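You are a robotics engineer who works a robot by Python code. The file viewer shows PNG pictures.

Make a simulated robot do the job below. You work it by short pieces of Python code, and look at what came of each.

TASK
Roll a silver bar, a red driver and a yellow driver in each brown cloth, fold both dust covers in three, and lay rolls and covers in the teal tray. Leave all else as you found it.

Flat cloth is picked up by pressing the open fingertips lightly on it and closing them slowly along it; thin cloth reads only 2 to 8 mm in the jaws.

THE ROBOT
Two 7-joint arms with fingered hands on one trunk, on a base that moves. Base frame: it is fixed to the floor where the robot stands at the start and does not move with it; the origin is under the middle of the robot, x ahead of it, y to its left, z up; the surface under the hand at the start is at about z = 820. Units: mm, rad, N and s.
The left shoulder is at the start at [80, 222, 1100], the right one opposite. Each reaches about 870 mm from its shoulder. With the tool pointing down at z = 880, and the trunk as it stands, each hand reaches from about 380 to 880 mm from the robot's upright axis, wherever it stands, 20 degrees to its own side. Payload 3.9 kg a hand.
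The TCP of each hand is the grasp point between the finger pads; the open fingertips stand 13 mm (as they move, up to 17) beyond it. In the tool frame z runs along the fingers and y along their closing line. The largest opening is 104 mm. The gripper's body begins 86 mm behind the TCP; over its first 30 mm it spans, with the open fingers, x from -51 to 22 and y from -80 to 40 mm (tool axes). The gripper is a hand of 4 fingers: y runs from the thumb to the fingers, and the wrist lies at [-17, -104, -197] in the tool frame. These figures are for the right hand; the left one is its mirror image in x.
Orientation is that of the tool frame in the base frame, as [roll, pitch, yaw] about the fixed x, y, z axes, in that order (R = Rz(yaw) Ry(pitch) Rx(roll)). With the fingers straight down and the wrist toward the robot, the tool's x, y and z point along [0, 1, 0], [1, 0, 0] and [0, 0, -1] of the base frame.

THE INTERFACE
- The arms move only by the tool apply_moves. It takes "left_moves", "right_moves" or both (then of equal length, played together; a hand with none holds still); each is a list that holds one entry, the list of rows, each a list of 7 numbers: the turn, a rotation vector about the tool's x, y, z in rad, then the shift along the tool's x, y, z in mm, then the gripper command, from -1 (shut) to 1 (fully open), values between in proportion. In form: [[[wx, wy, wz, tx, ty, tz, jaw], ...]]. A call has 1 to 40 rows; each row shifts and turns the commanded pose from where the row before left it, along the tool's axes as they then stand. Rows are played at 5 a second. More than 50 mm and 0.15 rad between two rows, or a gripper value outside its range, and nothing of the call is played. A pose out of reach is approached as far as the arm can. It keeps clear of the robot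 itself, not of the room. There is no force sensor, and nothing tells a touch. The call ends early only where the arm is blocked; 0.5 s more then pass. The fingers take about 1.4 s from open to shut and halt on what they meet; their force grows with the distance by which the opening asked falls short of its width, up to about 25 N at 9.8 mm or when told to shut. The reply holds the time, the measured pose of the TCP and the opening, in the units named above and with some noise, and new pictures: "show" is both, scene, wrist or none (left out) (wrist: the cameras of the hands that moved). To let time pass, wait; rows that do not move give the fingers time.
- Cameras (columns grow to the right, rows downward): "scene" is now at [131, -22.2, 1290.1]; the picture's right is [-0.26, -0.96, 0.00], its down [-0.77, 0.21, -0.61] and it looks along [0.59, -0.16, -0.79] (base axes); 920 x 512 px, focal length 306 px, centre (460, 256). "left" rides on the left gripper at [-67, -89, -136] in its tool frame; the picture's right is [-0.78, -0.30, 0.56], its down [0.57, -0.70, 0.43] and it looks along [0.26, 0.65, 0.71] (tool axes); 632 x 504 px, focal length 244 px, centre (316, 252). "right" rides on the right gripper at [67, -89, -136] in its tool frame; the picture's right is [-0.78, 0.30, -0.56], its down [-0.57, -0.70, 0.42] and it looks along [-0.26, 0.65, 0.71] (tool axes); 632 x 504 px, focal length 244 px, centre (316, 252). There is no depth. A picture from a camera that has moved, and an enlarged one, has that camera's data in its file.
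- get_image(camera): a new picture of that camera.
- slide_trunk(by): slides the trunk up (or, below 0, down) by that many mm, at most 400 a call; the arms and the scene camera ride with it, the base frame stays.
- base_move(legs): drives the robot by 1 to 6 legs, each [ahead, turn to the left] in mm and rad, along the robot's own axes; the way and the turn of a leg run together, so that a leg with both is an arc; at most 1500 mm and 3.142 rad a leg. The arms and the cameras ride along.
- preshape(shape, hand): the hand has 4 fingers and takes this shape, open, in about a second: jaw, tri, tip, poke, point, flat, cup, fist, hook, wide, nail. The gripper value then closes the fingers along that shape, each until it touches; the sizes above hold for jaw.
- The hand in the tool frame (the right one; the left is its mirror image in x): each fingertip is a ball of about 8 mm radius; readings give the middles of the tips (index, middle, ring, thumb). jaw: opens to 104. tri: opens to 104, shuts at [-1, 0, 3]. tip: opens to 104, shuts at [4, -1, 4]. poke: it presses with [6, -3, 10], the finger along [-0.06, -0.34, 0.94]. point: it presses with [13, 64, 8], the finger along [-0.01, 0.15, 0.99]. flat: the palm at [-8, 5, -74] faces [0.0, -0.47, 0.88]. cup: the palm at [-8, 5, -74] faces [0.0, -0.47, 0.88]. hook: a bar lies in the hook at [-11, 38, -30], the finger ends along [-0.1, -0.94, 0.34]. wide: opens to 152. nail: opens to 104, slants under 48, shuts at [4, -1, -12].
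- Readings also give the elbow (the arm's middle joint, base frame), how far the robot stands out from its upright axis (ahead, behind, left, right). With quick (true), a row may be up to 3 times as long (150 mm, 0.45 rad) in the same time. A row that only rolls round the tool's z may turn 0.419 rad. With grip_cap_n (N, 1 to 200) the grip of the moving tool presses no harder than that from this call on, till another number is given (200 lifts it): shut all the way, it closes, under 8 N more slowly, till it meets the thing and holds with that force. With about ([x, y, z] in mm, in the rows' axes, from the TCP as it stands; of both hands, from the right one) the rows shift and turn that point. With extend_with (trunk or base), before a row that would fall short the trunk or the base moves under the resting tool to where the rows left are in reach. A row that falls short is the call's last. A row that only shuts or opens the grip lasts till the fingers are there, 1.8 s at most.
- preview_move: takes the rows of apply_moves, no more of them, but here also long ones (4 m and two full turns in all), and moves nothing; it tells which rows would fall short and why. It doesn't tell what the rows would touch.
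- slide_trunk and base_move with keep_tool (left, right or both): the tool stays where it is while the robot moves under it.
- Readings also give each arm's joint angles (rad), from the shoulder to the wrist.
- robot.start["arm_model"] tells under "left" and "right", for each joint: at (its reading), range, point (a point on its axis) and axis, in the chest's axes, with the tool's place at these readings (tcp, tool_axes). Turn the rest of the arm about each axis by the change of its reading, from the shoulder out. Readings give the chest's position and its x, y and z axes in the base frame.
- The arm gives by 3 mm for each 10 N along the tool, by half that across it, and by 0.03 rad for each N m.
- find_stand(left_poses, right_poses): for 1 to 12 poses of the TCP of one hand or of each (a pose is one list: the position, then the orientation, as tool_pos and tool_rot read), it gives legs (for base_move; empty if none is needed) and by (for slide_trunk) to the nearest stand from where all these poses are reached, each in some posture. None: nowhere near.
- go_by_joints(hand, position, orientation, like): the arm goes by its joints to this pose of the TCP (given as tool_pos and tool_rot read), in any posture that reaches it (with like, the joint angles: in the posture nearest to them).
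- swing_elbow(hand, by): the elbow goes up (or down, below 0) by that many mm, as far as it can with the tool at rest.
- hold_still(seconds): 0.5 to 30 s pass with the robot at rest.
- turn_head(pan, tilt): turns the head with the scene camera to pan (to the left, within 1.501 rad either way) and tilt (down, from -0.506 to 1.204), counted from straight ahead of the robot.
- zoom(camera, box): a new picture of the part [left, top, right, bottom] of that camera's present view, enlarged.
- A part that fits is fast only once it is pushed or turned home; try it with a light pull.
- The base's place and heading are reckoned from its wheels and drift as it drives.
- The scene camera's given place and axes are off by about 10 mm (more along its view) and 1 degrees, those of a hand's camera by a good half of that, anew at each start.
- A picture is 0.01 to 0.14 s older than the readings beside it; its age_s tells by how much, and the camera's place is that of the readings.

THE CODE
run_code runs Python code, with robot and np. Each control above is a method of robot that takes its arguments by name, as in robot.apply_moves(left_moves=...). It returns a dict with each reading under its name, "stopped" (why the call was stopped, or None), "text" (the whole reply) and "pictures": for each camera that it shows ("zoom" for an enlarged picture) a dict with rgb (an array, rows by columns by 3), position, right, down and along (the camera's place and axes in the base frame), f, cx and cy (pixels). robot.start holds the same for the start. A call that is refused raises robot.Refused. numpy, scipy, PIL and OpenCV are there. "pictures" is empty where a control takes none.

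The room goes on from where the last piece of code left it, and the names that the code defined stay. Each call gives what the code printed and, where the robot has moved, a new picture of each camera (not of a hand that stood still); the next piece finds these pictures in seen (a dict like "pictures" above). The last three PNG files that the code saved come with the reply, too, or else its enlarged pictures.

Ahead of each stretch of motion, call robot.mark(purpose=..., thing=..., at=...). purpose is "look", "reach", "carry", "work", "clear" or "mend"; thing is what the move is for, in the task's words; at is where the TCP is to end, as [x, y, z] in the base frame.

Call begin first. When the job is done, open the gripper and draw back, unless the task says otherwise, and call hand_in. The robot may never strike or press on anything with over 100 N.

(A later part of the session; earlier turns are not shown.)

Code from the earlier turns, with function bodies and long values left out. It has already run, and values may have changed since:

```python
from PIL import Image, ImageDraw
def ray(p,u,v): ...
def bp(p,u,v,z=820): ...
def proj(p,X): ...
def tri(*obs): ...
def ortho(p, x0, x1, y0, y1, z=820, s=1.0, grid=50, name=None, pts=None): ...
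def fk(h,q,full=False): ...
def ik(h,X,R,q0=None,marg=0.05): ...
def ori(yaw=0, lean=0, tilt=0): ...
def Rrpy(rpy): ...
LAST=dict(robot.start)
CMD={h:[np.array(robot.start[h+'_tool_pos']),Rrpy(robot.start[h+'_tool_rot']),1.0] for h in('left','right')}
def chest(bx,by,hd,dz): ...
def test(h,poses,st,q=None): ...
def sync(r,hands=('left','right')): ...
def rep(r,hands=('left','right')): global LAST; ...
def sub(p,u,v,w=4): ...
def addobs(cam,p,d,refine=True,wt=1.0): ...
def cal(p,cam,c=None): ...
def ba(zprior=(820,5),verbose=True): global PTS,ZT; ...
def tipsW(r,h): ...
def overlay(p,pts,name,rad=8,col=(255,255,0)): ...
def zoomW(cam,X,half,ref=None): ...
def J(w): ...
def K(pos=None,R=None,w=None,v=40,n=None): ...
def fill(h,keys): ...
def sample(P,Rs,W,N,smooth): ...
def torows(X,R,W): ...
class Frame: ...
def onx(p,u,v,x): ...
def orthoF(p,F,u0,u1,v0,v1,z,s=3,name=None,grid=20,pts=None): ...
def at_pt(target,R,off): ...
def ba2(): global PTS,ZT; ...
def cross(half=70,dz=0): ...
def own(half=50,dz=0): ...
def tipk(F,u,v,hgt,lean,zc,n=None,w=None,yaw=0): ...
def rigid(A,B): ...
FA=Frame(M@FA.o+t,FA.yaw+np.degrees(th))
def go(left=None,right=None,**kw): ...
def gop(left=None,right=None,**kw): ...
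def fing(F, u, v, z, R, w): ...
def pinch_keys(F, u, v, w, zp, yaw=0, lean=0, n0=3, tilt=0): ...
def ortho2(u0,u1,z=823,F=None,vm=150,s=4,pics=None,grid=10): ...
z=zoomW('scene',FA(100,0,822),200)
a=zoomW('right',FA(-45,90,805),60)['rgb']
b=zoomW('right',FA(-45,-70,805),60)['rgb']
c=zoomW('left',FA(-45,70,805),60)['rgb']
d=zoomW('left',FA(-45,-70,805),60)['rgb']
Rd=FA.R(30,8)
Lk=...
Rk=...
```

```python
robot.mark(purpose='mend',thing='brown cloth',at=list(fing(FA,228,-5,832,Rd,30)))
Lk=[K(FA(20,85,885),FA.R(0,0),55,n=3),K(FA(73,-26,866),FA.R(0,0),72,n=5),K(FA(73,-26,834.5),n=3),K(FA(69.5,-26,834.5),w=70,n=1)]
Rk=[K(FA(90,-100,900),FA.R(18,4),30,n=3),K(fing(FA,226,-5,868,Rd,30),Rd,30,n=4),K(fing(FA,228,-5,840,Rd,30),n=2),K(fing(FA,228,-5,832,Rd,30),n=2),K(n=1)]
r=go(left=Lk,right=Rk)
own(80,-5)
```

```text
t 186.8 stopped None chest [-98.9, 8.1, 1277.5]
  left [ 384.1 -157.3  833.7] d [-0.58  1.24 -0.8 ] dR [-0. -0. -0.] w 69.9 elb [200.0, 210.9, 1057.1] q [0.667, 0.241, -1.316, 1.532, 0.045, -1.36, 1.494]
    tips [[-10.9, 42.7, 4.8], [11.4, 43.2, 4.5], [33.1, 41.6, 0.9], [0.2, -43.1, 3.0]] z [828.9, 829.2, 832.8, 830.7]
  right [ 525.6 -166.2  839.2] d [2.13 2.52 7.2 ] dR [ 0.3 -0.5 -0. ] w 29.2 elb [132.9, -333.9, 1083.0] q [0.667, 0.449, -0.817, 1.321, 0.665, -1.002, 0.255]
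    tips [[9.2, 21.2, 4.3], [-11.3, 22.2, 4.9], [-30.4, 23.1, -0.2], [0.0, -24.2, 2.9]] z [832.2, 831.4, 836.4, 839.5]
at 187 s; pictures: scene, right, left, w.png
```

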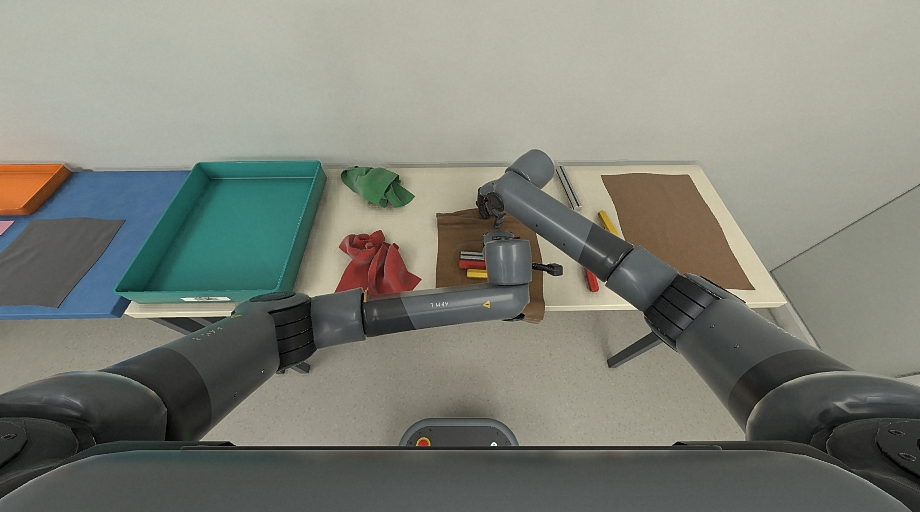

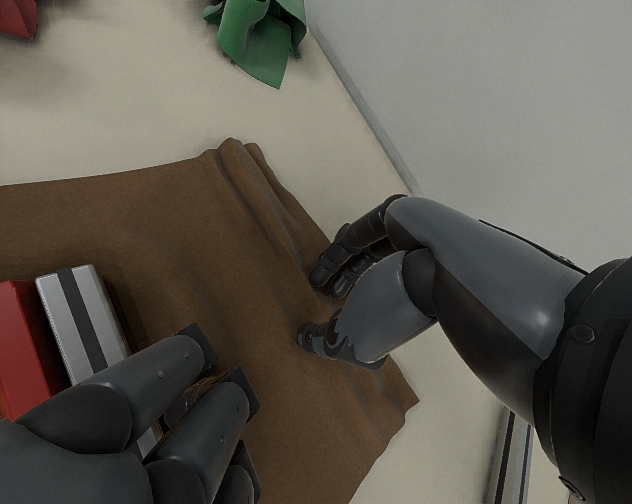

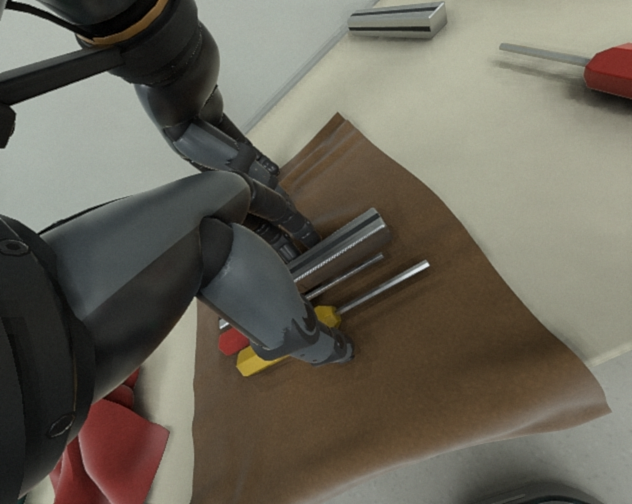

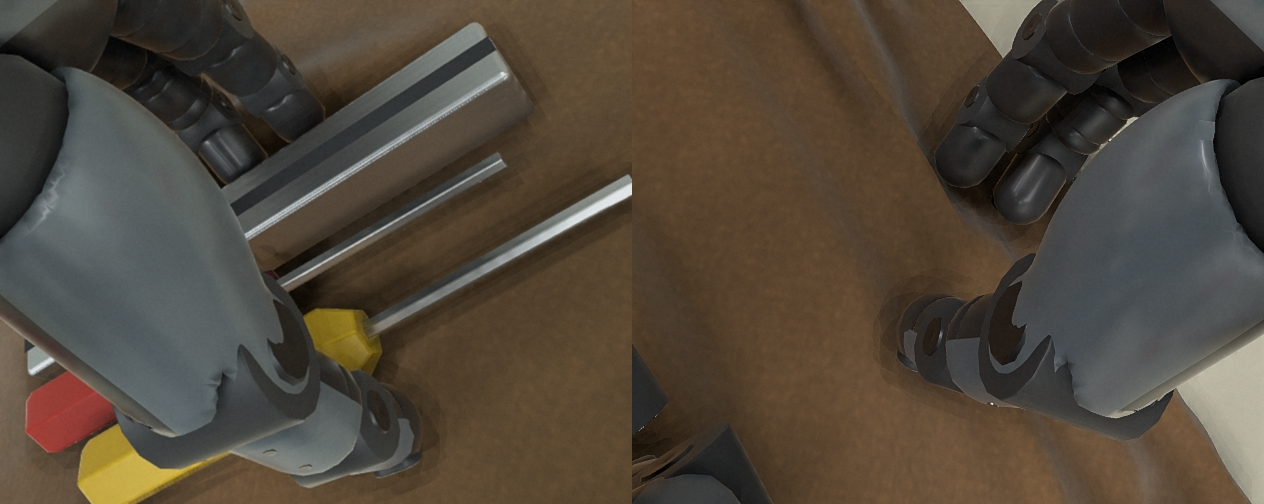

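```python
robot.mark(purpose='mend',thing='brown cloth',at=list(fing(FA,280,-5,833.5,Rd,30)))
r=go(right=[K(fing(FA,280,-5,833.5,Rd,30),n=7)])
pl=robot.get_image(camera='left')['pictures']['left'];Image.fromarray(pl['rgb']).save('l.png')
z=zoomW('scene',FA(130,0,822),220)
orthoF(z,FA,-90,350,-170,170,822,s=2.2,name='s.png')
```

```text
t 189.0 stopped None chest [-99.5, 8.4, 1277.5]
  right [ 575.4 -174.2  840.6] d [0.46 1.9  7.1 ] dR [ 0.4 -0.4  0.1] w 29.2 elb [174.1, -299.8, 1109.2] q [0.833, 0.344, -0.815, 1.0, 0.784, -0.929, 0.115]
    tips [[8.7, 22.7, 5.0], [-10.9, 24.0, 3.5], [-30.4, 23.1, -0.2], [0.0, -24.2, 2.9]] z [832.7, 834.0, 837.7, 840.9]
at 189 s; pictures: scene, right, l.png, s.png
```

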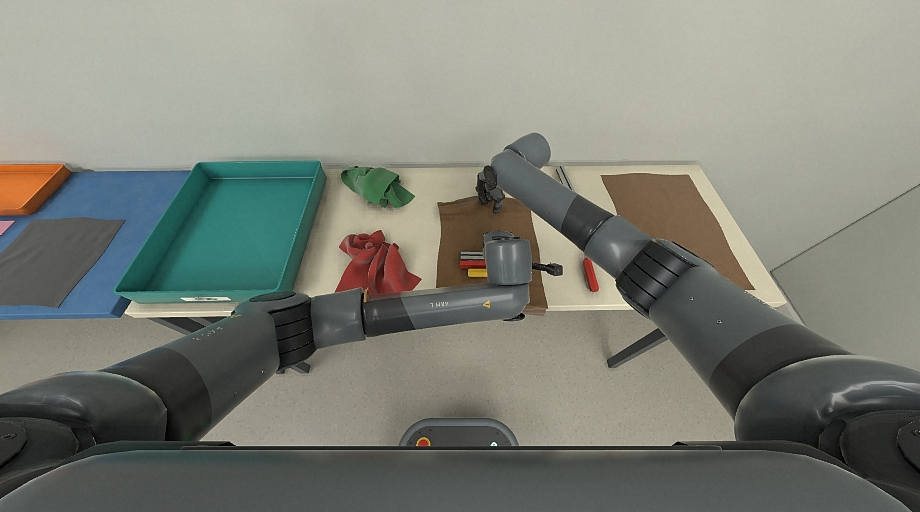

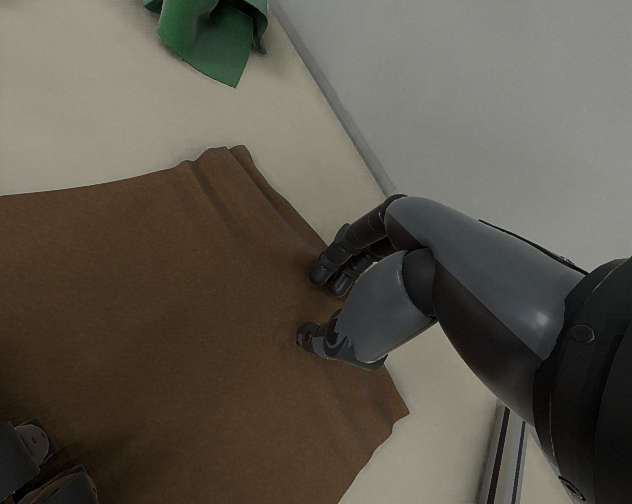

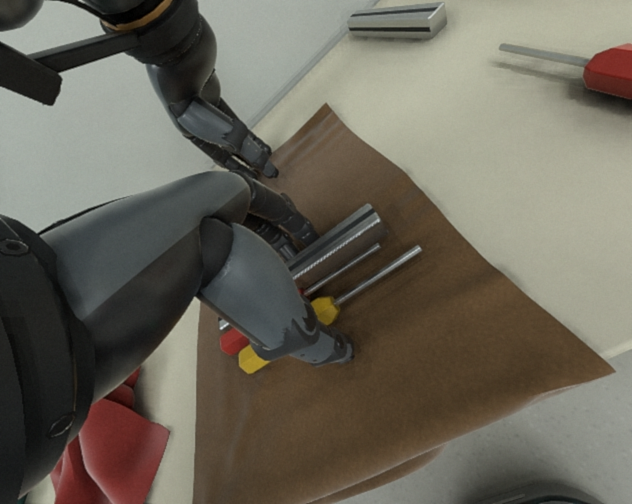

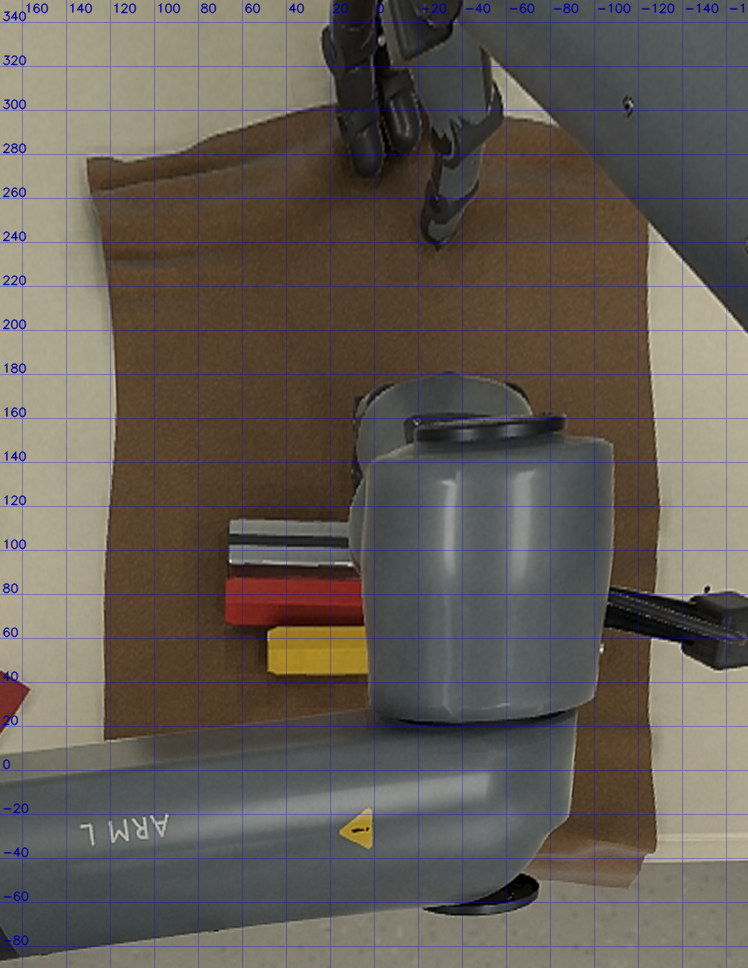

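```python
robot.mark(purpose='mend',thing='brown cloth',at=list(fing(FA,300,-5,835,Rd,30)))
r=go(right=[K(fing(FA,300,-5,835,Rd,30),n=4)])
pl=robot.get_image(camera='left')['pictures']['left'];Image.fromarray(pl['rgb']).save('l.png')
z=zoomW('scene',FA(130,0,822),220)
orthoF(z,FA,-90,350,-170,170,822,s=2.2,name='s.png')
```

```text
t 190.7 stopped None chest [-99.1, 8.3, 1277.2]
  right [ 595.2 -177.3  840.7] d [0.46 1.65 5.7 ] dR [ 0.3 -0.2  0. ] w 29.7 elb [192.1, -278.0, 1124.9] q [0.916, 0.283, -0.815, 0.822, 0.846, -0.89, 0.037]
    tips [[8.7, 22.7, 5.0], [-10.8, 22.2, 4.2], [-30.4, 23.1, -0.2], [0.0, -24.2, 2.9]] z [832.8, 833.5, 837.7, 841.0]
at 192 s; pictures: scene, right, l.png, s.png
```

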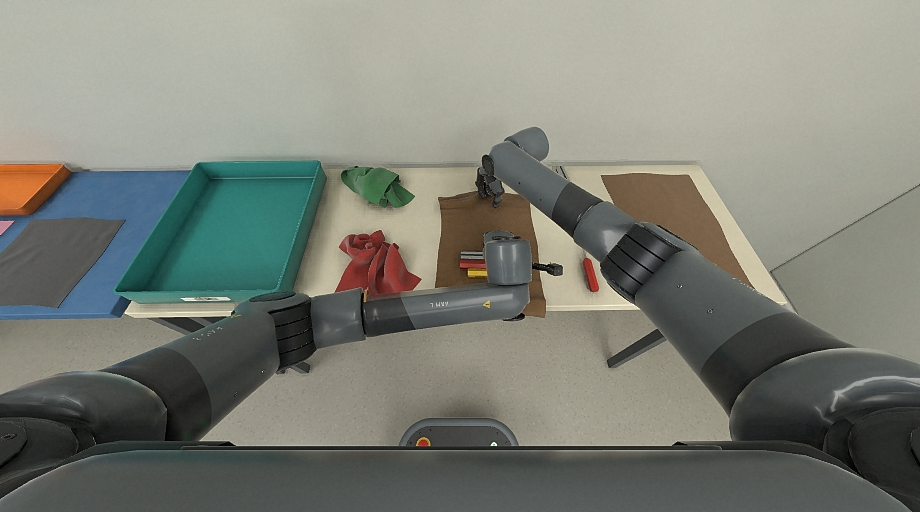

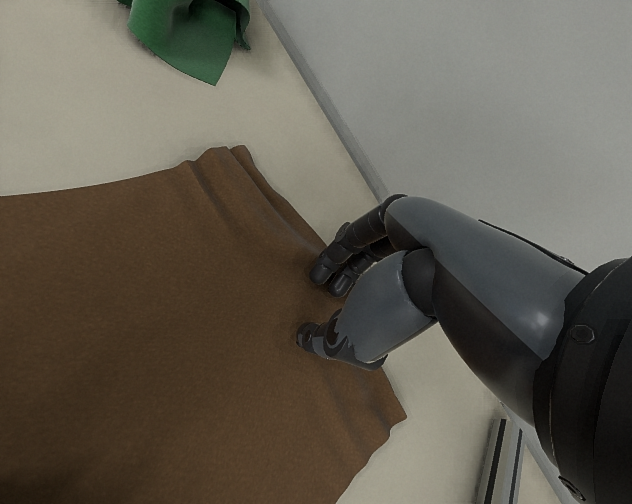

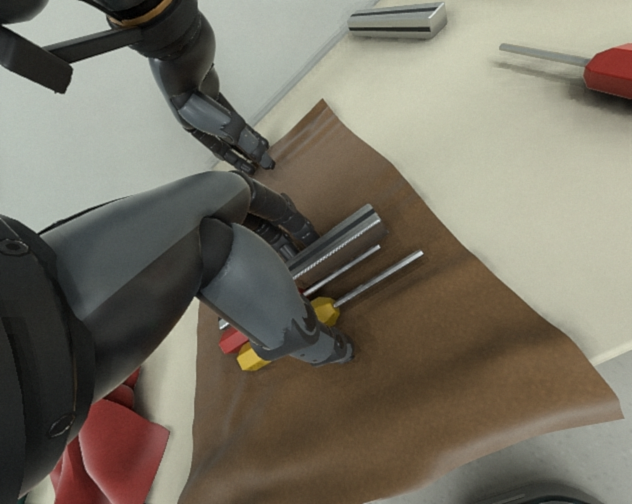

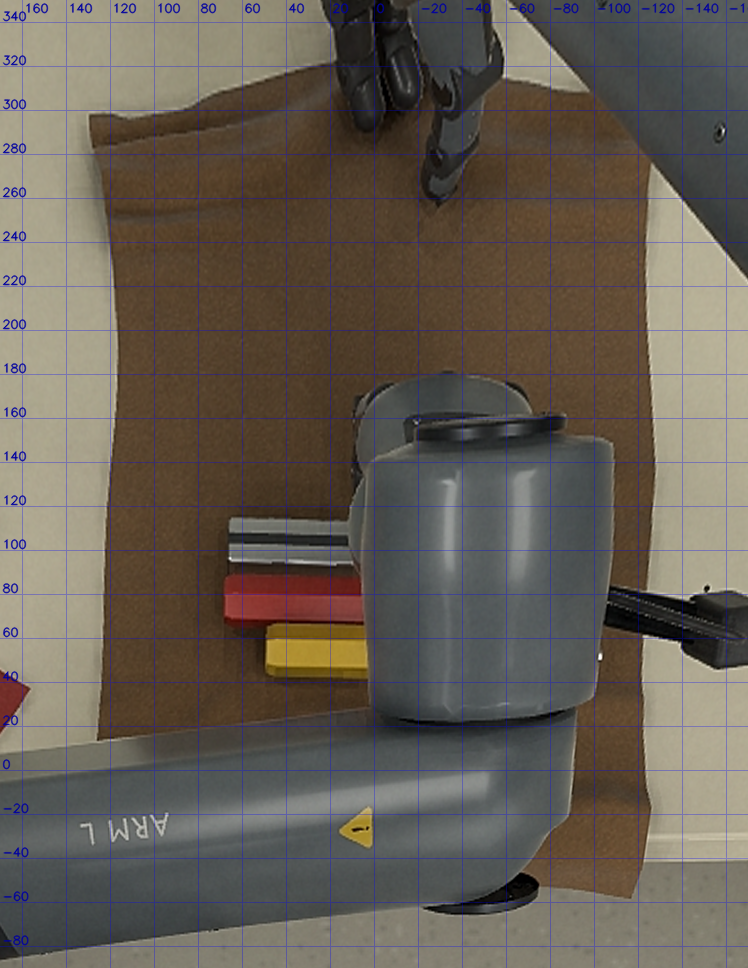

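```python
for ln in(-30,-20):
    Lk=[K(FA(69,-20,875),n=2),K(FA(-20,95,885),FA.R(0,ln/2),40,n=5),K(FA(-75,102,845),FA.R(0,ln),30,n=3),K(FA(-70,102,815),n=2),K(FA(-40,102,822),n=2)]
    Rk=[K(CMD['right'][0]+[-5,0,35],n=2),K(FA(60,-120,900),FA.R(10,ln/2),30,n=5),K(FA(-75,-102,848),FA.R(0,ln),30,n=3),K(FA(-70,-102,818),n=2),K(FA(-40,-102,825),n=2)]
    r=go(left=Lk,right=Rk,preview=True)
```

```text
17 rows: every row is in reach
left fingertips at the last pose, as now bent (base frame): [[331.0, -32.0, 840.0], [335.0, -10.0, 840.0], [336.0, 12.0, 844.0], [258.0, -10.0, 797.0]]
right fingertips at the last pose, as now bent (base frame): [[288.0, -211.0, 835.0], [285.0, -231.0, 835.0], [281.0, -251.0, 838.0], [246.0, -214.0, 812.0]]
17 rows: every row is in reach
left fingertips at the last pose, as now bent (base frame): [[334.0, -32.0, 833.0], [337.0, -11.0, 833.0], [339.0, 11.0, 837.0], [254.0, -10.0, 804.0]]
right fingertips at the last pose, as now bent (base frame): [[290.0, -211.0, 831.0], [287.0, -231.0, 831.0], [282.0, -251.0, 834.0], [244.0, -214.0, 815.0]]
at 192 s; pictures: scene
```

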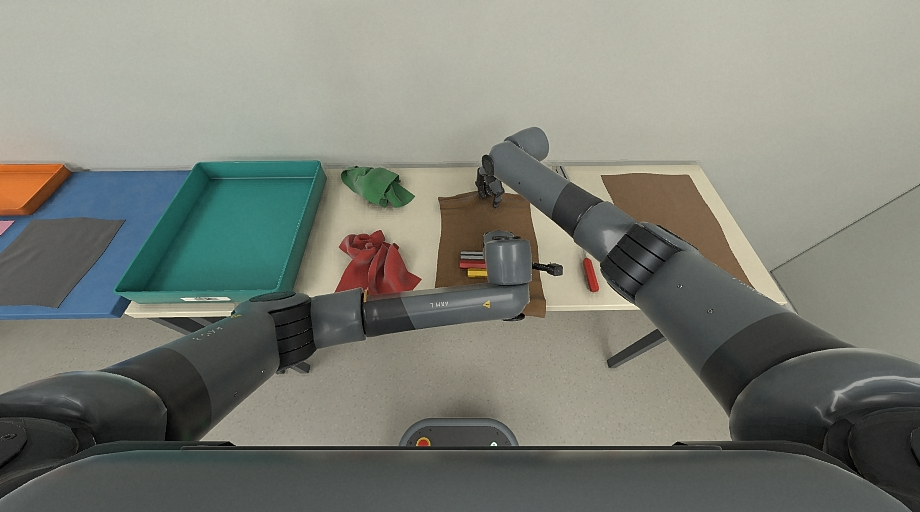

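```python
robot.mark(purpose='reach',thing='brown cloth',at=list(FA(-68,102,848)))
Lk=[K(FA(71,-25,872),w=77,n=2),K(FA(-10,90,885),FA.R(0,-14),55,n=4),K(FA(-68,102,848),FA.R(0,-30),40,n=3)]
Rk=[K(CMD['right'][0]+[-5,-3,35],n=2),K(FA(110,-125,900),FA.R(10,-14),36,n=4),K(FA(-68,-100,851),FA.R(0,-30),40,n=3)]
r=gop(left=Lk,right=Rk)
z=zoomW('scene',FA(130,0,822),220)
orthoF(z,FA,-90,350,-170,170,822,s=2.2,name='s.png')
a=zoomW('left',FA(-45,95,820),50)['rgb'];b=zoomW('right',FA(-45,-95,820),50)['rgb']
c=zoomW('right',FA(-45,80,820),60)['rgb'];d=zoomW('left',FA(-45,-80,820),60)['rgb']
Image.fromarray(np.vstack([np.hstack([a,b]),np.hstack([c,d])])).save('x.png')
```

```text
t 196.0 stopped None chest [-97.5, 7.6, 1276.5]
  left [265.5 -11.2 848. ] d [-1.26  1.1   0.  ] dR [ 0.2 -0.1 -0.1] w 40.0 elb [115.9, 364.1, 1050.0] q [0.318, 0.702, -1.641, 1.958, -0.902, -1.496, 1.895]
    tips [[-8.8, 27.1, 4.0], [10.5, 28.1, 3.7], [32.2, 28.0, 0.4], [-0.3, -28.7, 3.7]] z [858.1, 858.9, 861.8, 830.4]
  right [ 237.2 -210.5  853.2] d [-0.86  1.75  2.2 ] dR [0.2 0.1 0. ] w 39.1 elb [-260.0, -306.8, 1077.1] q [-0.733, 0.517, -0.529, 2.054, -1.412, -0.456, 1.677]
    tips [[8.7, 27.1, 3.6], [-11.0, 27.6, 4.7], [-31.4, 27.5, 0.8], [0.0, -29.2, 3.2]] z [863.6, 862.8, 866.1, 835.9]
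at 196 s; pictures: scene, right, left, s.png, x.png
```

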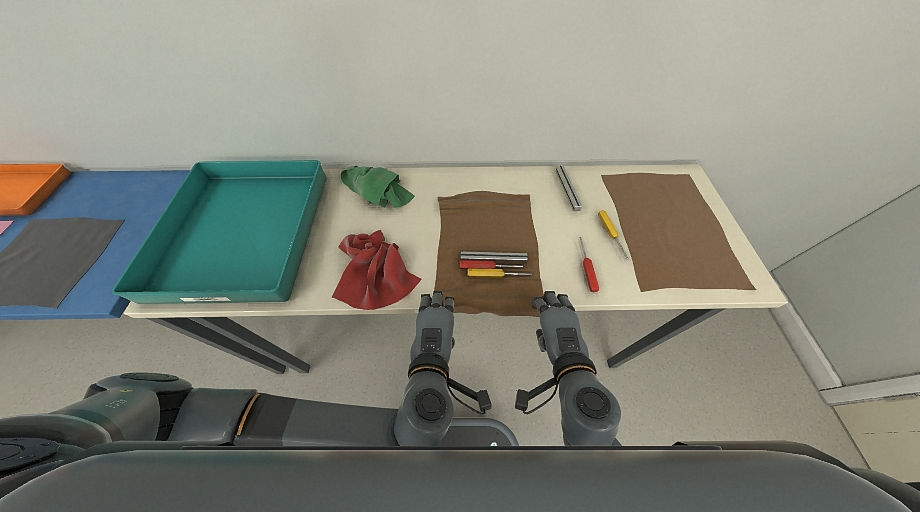

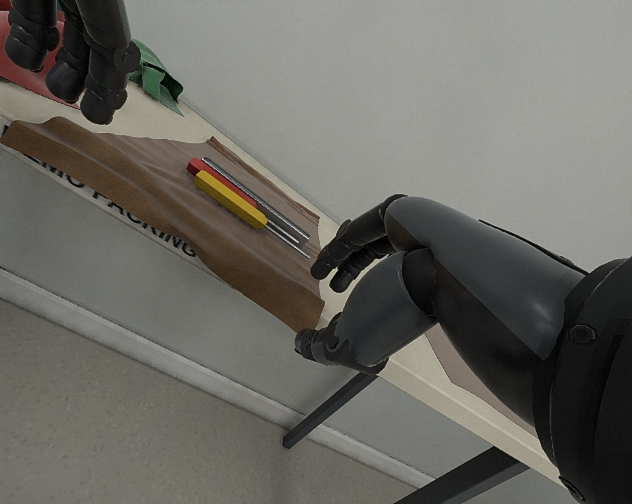

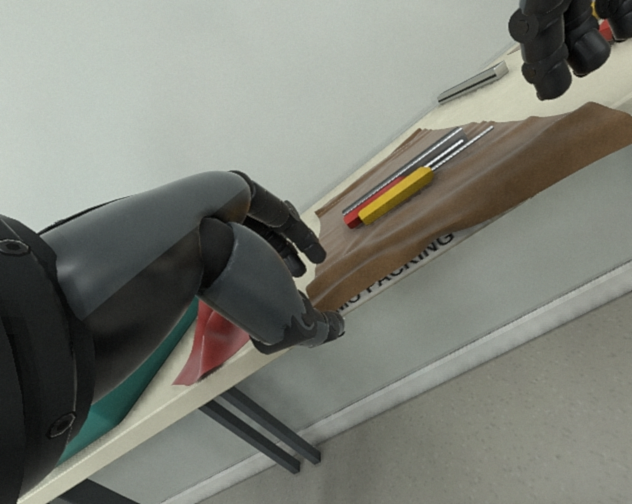

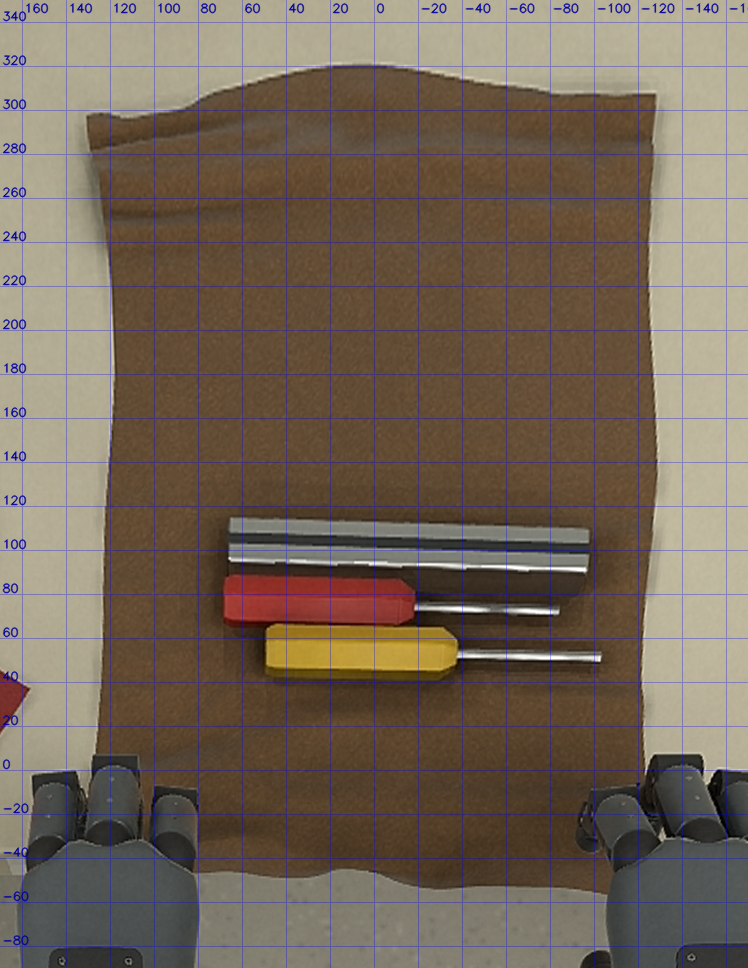

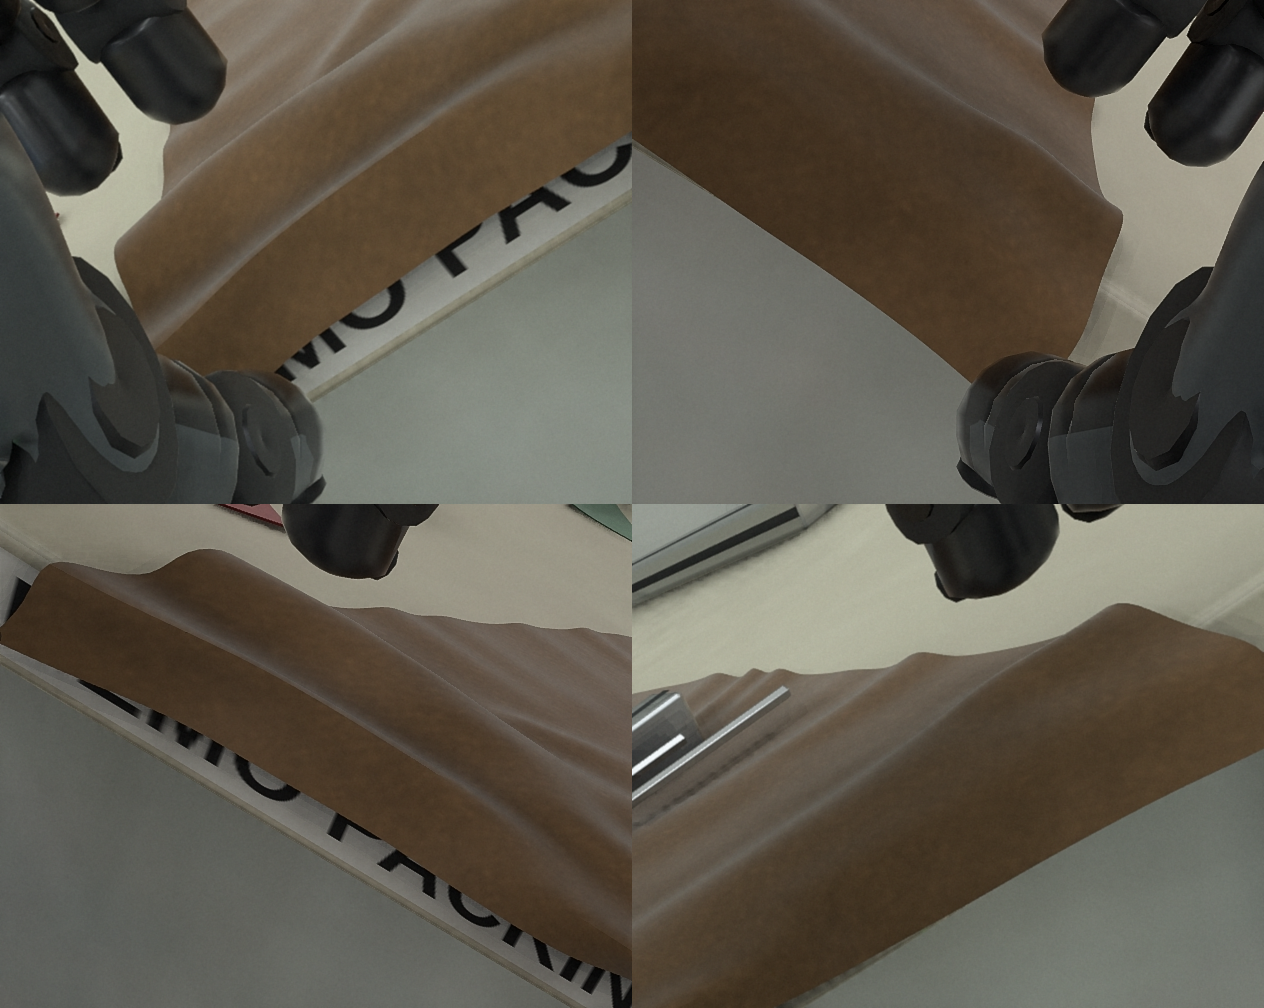

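```python
pl=cal(seen['left'],'left');pr=cal(seen['right'],'right')
for p in(pl,pr,z): print(FA.inv(p['position']))
ortho2(-120,10,z=822,pics=seen,vm=160,s=4)
orthoF(zoomW('scene',FA(-45,0,815),110),FA,-90,0,-200,200,822,s=3.5,name='s.png',grid=10)
```

```text
[-221.77   41.59  918.45]
[-217.1   -29.71  929.42]
[-302.29   66.95 1455.78]
at 196 s; pictures: b.png, o.png, s.png
```

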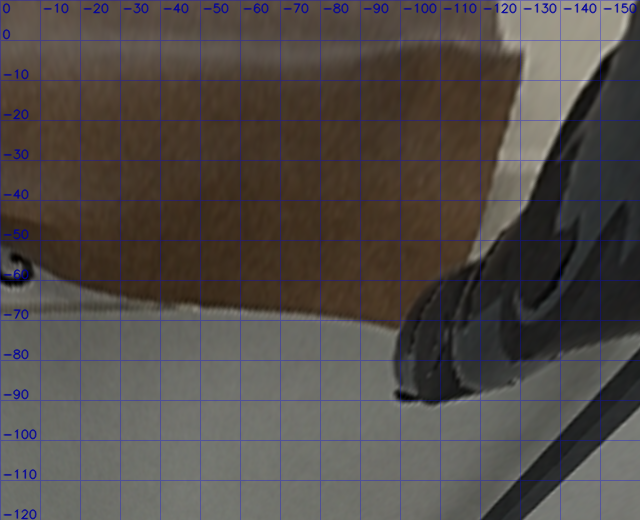

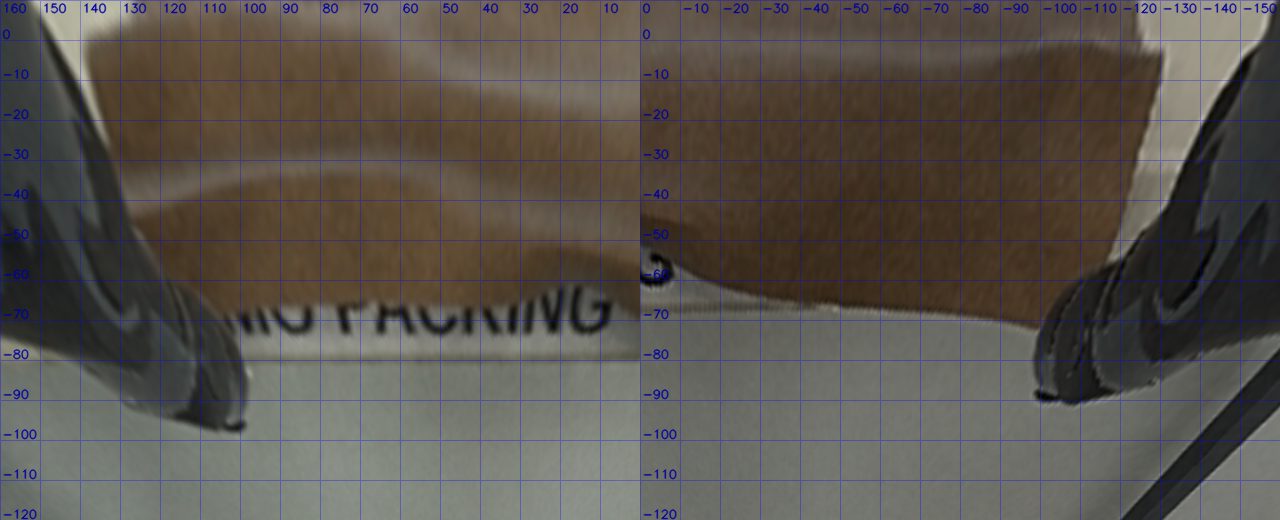

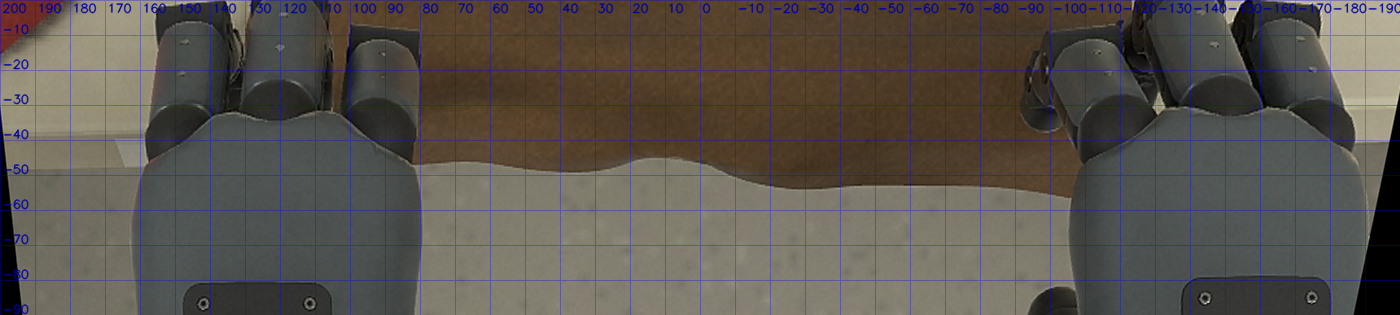

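```python
def thk(F,u,v,z,lean,w,n=None,yaw=0):
    R=F.R(yaw,lean);return K(F(u,v,z)-R@np.array([0,-(w/2+9),3]),R,w,n=n)
robot.mark(purpose='reach',thing='brown cloth',at=list(thk(FA,-49,103,787,-38,44)['pos']))
Lk=[thk(FA,-78,103,793,-38,60,3),thk(FA,-50,103,791,-38,60,3),thk(FA,-49,103,785,-33,56,2),thk(FA,-49,103,787,-38,44,4)]
Rk=[thk(FA,-78,-98,795,-38,60,3),thk(FA,-46,-98,792,-38,60,3),thk(FA,-45,-98,794,-38,58,2),thk(FA,-45,-98,797,-38,54,4)]
r=gop(left=Lk,right=Rk)
def four(Xl,Xr,h1=50,h2=60):
    a=zoomW('left',Xl,h1)['rgb'];b=zoomW('right',Xr,h1)['rgb']
    c=zoomW('right',Xl,h2)['rgb'];d=zoomW('left',Xr,h2)['rgb']
    Image.fromarray(np.vstack([np.hstack([a,b]),np.hstack([c,d])])).save('x.png')
four(FA(-40,100,815),FA(-40,-95,815))
```

```text
t 199.6 stopped None chest [-97.8, 8.1, 1277.4]
  left [307.4 -15.  809.5] d [-0.66  2.22  1.05] dR [ 0.2 -0.3 -0. ] w 44.6 elb [124.0, 341.0, 1042.2] q [0.349, 0.62, -1.634, 1.674, -1.012, -1.431, 2.073]
    tips [[-9.1, 29.3, 3.6], [11.4, 30.8, 4.2], [31.8, 29.7, -0.2], [-0.2, -30.8, 2.4]] z [824.8, 825.4, 828.2, 788.5]
  right [ 287.4 -215.7  822.7] d [0.04 1.6  1.17] dR [-0.   0.2 -0.2] w 53.6 elb [-205.8, -326.9, 1046.0] q [-0.518, 0.529, -0.546, 1.803, -1.719, -0.515, 2.089]
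    tips [[9.9, 35.3, 4.8], [-11.1, 34.8, 3.7], [-33.1, 34.9, 1.0], [-0.2, -36.1, 3.2]] z [840.5, 841.1, 843.3, 798.0]
at 200 s; pictures: scene, right, left, x.png
```

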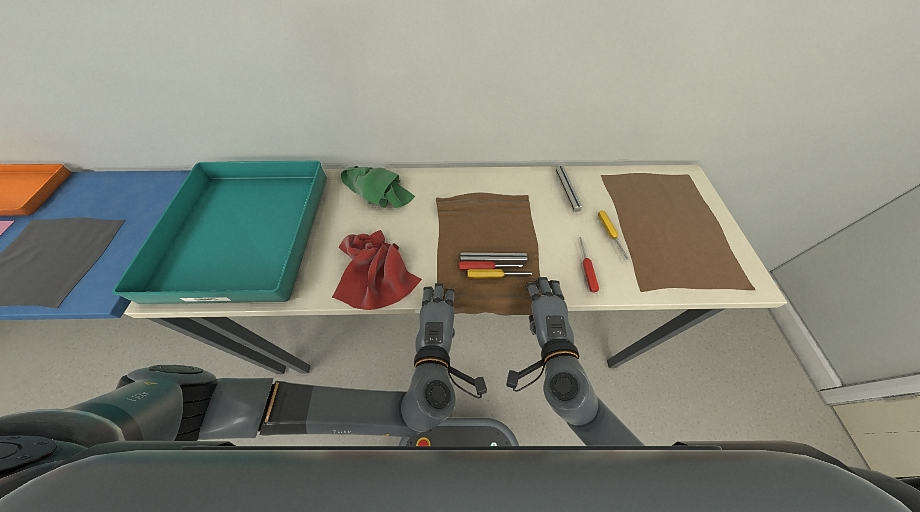

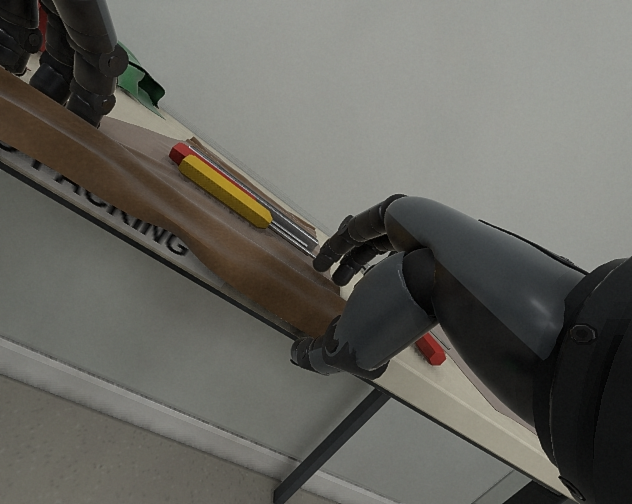

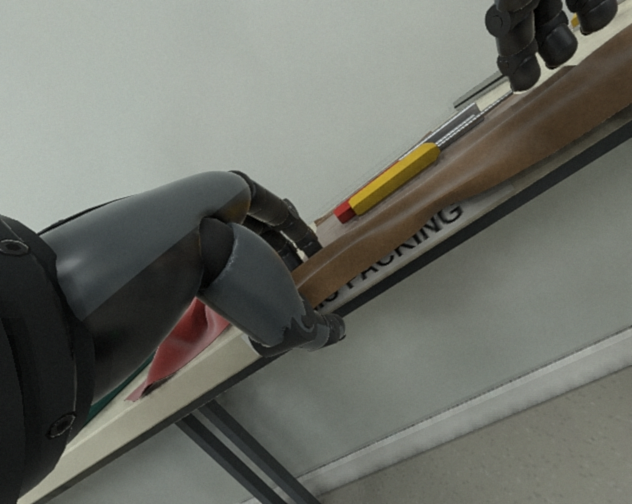

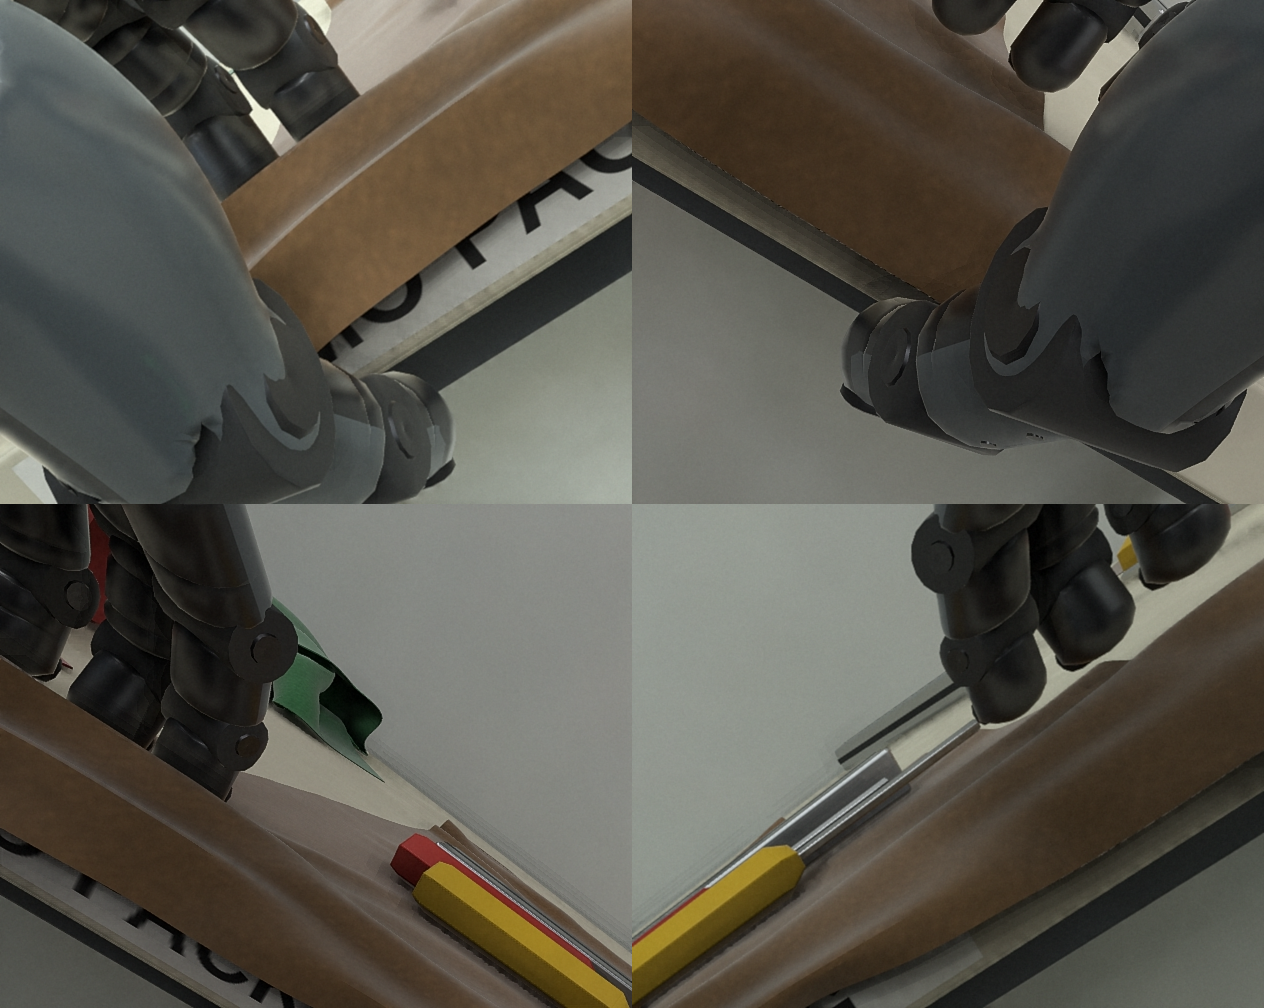

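```python
pl=cal(seen['left'],'left');pr=cal(seen['right'],'right')
for p in(pl,pr): print(FA.inv(p['position']))
for h in('left','right'): print(h,[FA.inv(t).round(1) for t in tipsW(LAST,h)])
ortho2(-120,40,z=822,pics=seen,vm=160,s=4)
orthoF(zoomW('scene',FA(-45,0,815),110),FA,-90,20,-200,200,822,s=3.5,name='s.png',grid=10)
```

```text
[-188.1    43.02  857.57]
[-175.46  -26.71  877.98]
left [array([ -2.2,  95.9, 824.8]), array([ -0.6, 116.4, 825.4]), array([ -4.2, 136.8, 828.2]), array([-50.1, 105. , 788.5])]
right [array([ 12.2, -86.6, 840.5]), array([  11.1, -107.6,  841.1]), array([   9.4, -129.6,  843.3]), array([-45.2, -96.5, 798. ])]
at 200 s; pictures: b.png, o.png, s.png
```

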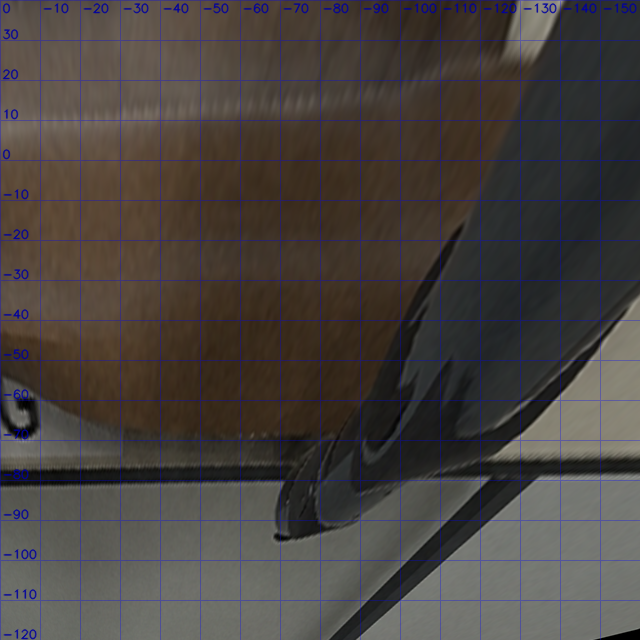

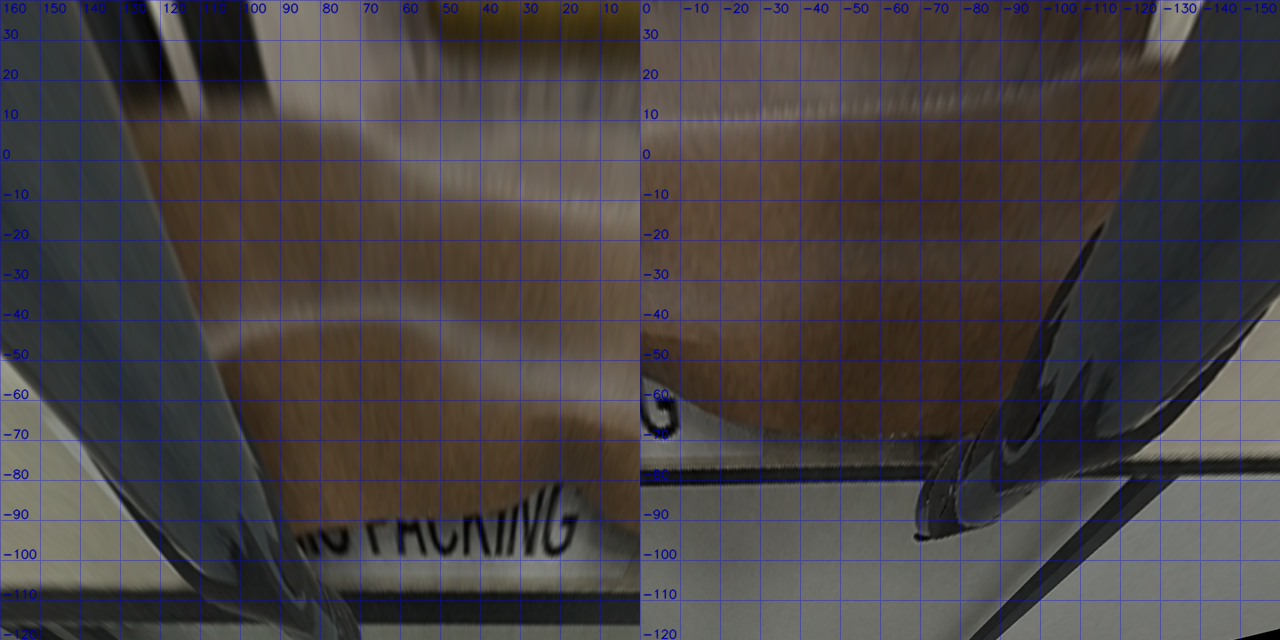

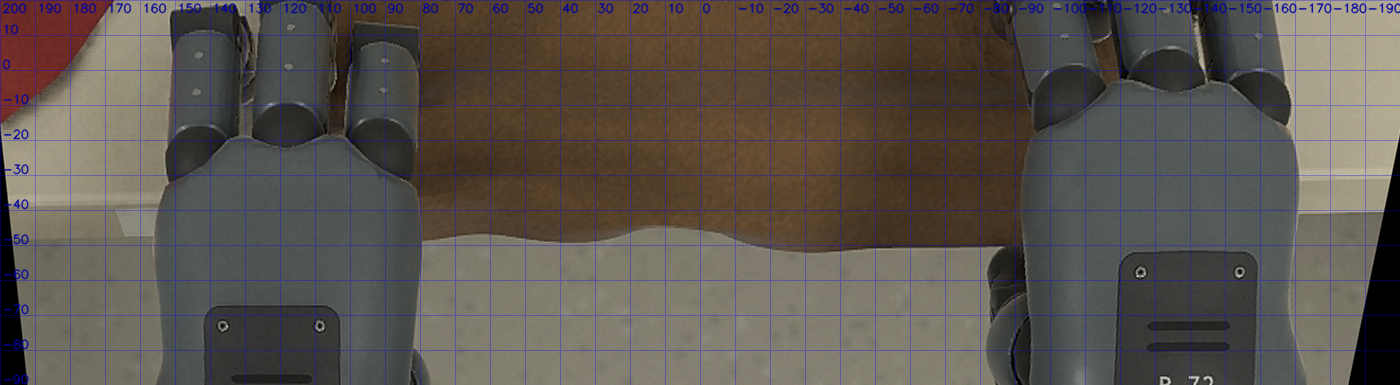

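```python
robot.mark(purpose='reach',thing='brown cloth',at=list(thk(FA,-47,103,790,-40,50)['pos']))
Lk=[thk(FA,-52,103,800,-39,43,2),thk(FA,-62,103,800,-41,39,2),thk(FA,-62,103,787,-41,39,2),thk(FA,-67,103,787,-41,39,2),thk(FA,-62,103,788,-41,50,2),thk(FA,-46.5,103,788,-41,52,3)]
r=gop(left=Lk)
four(FA(-40,100,815),FA(-40,-95,815))
orthoF(zoomW('scene',FA(-45,0,815),110),FA,-90,20,-200,200,822,s=3.5,name='s.png',grid=10)
```

```text
t 203.6 stopped None chest [-97.8, 8.0, 1277.0]
  left [312.1 -17.4 812.9] d [-0.28  0.44 -0.33] dR [ 0.1 -0.  -0.1] w 51.3 elb [128.9, 337.1, 1041.0] q [0.368, 0.609, -1.651, 1.649, -1.038, -1.456, 2.101]
    tips [[-9.9, 34.6, 3.9], [10.8, 33.9, 4.1], [32.1, 34.3, 0.0], [0.0, -34.3, 2.4]] z [832.6, 832.1, 835.5, 788.6]
at 204 s; pictures: scene, left, x.png, s.png
```

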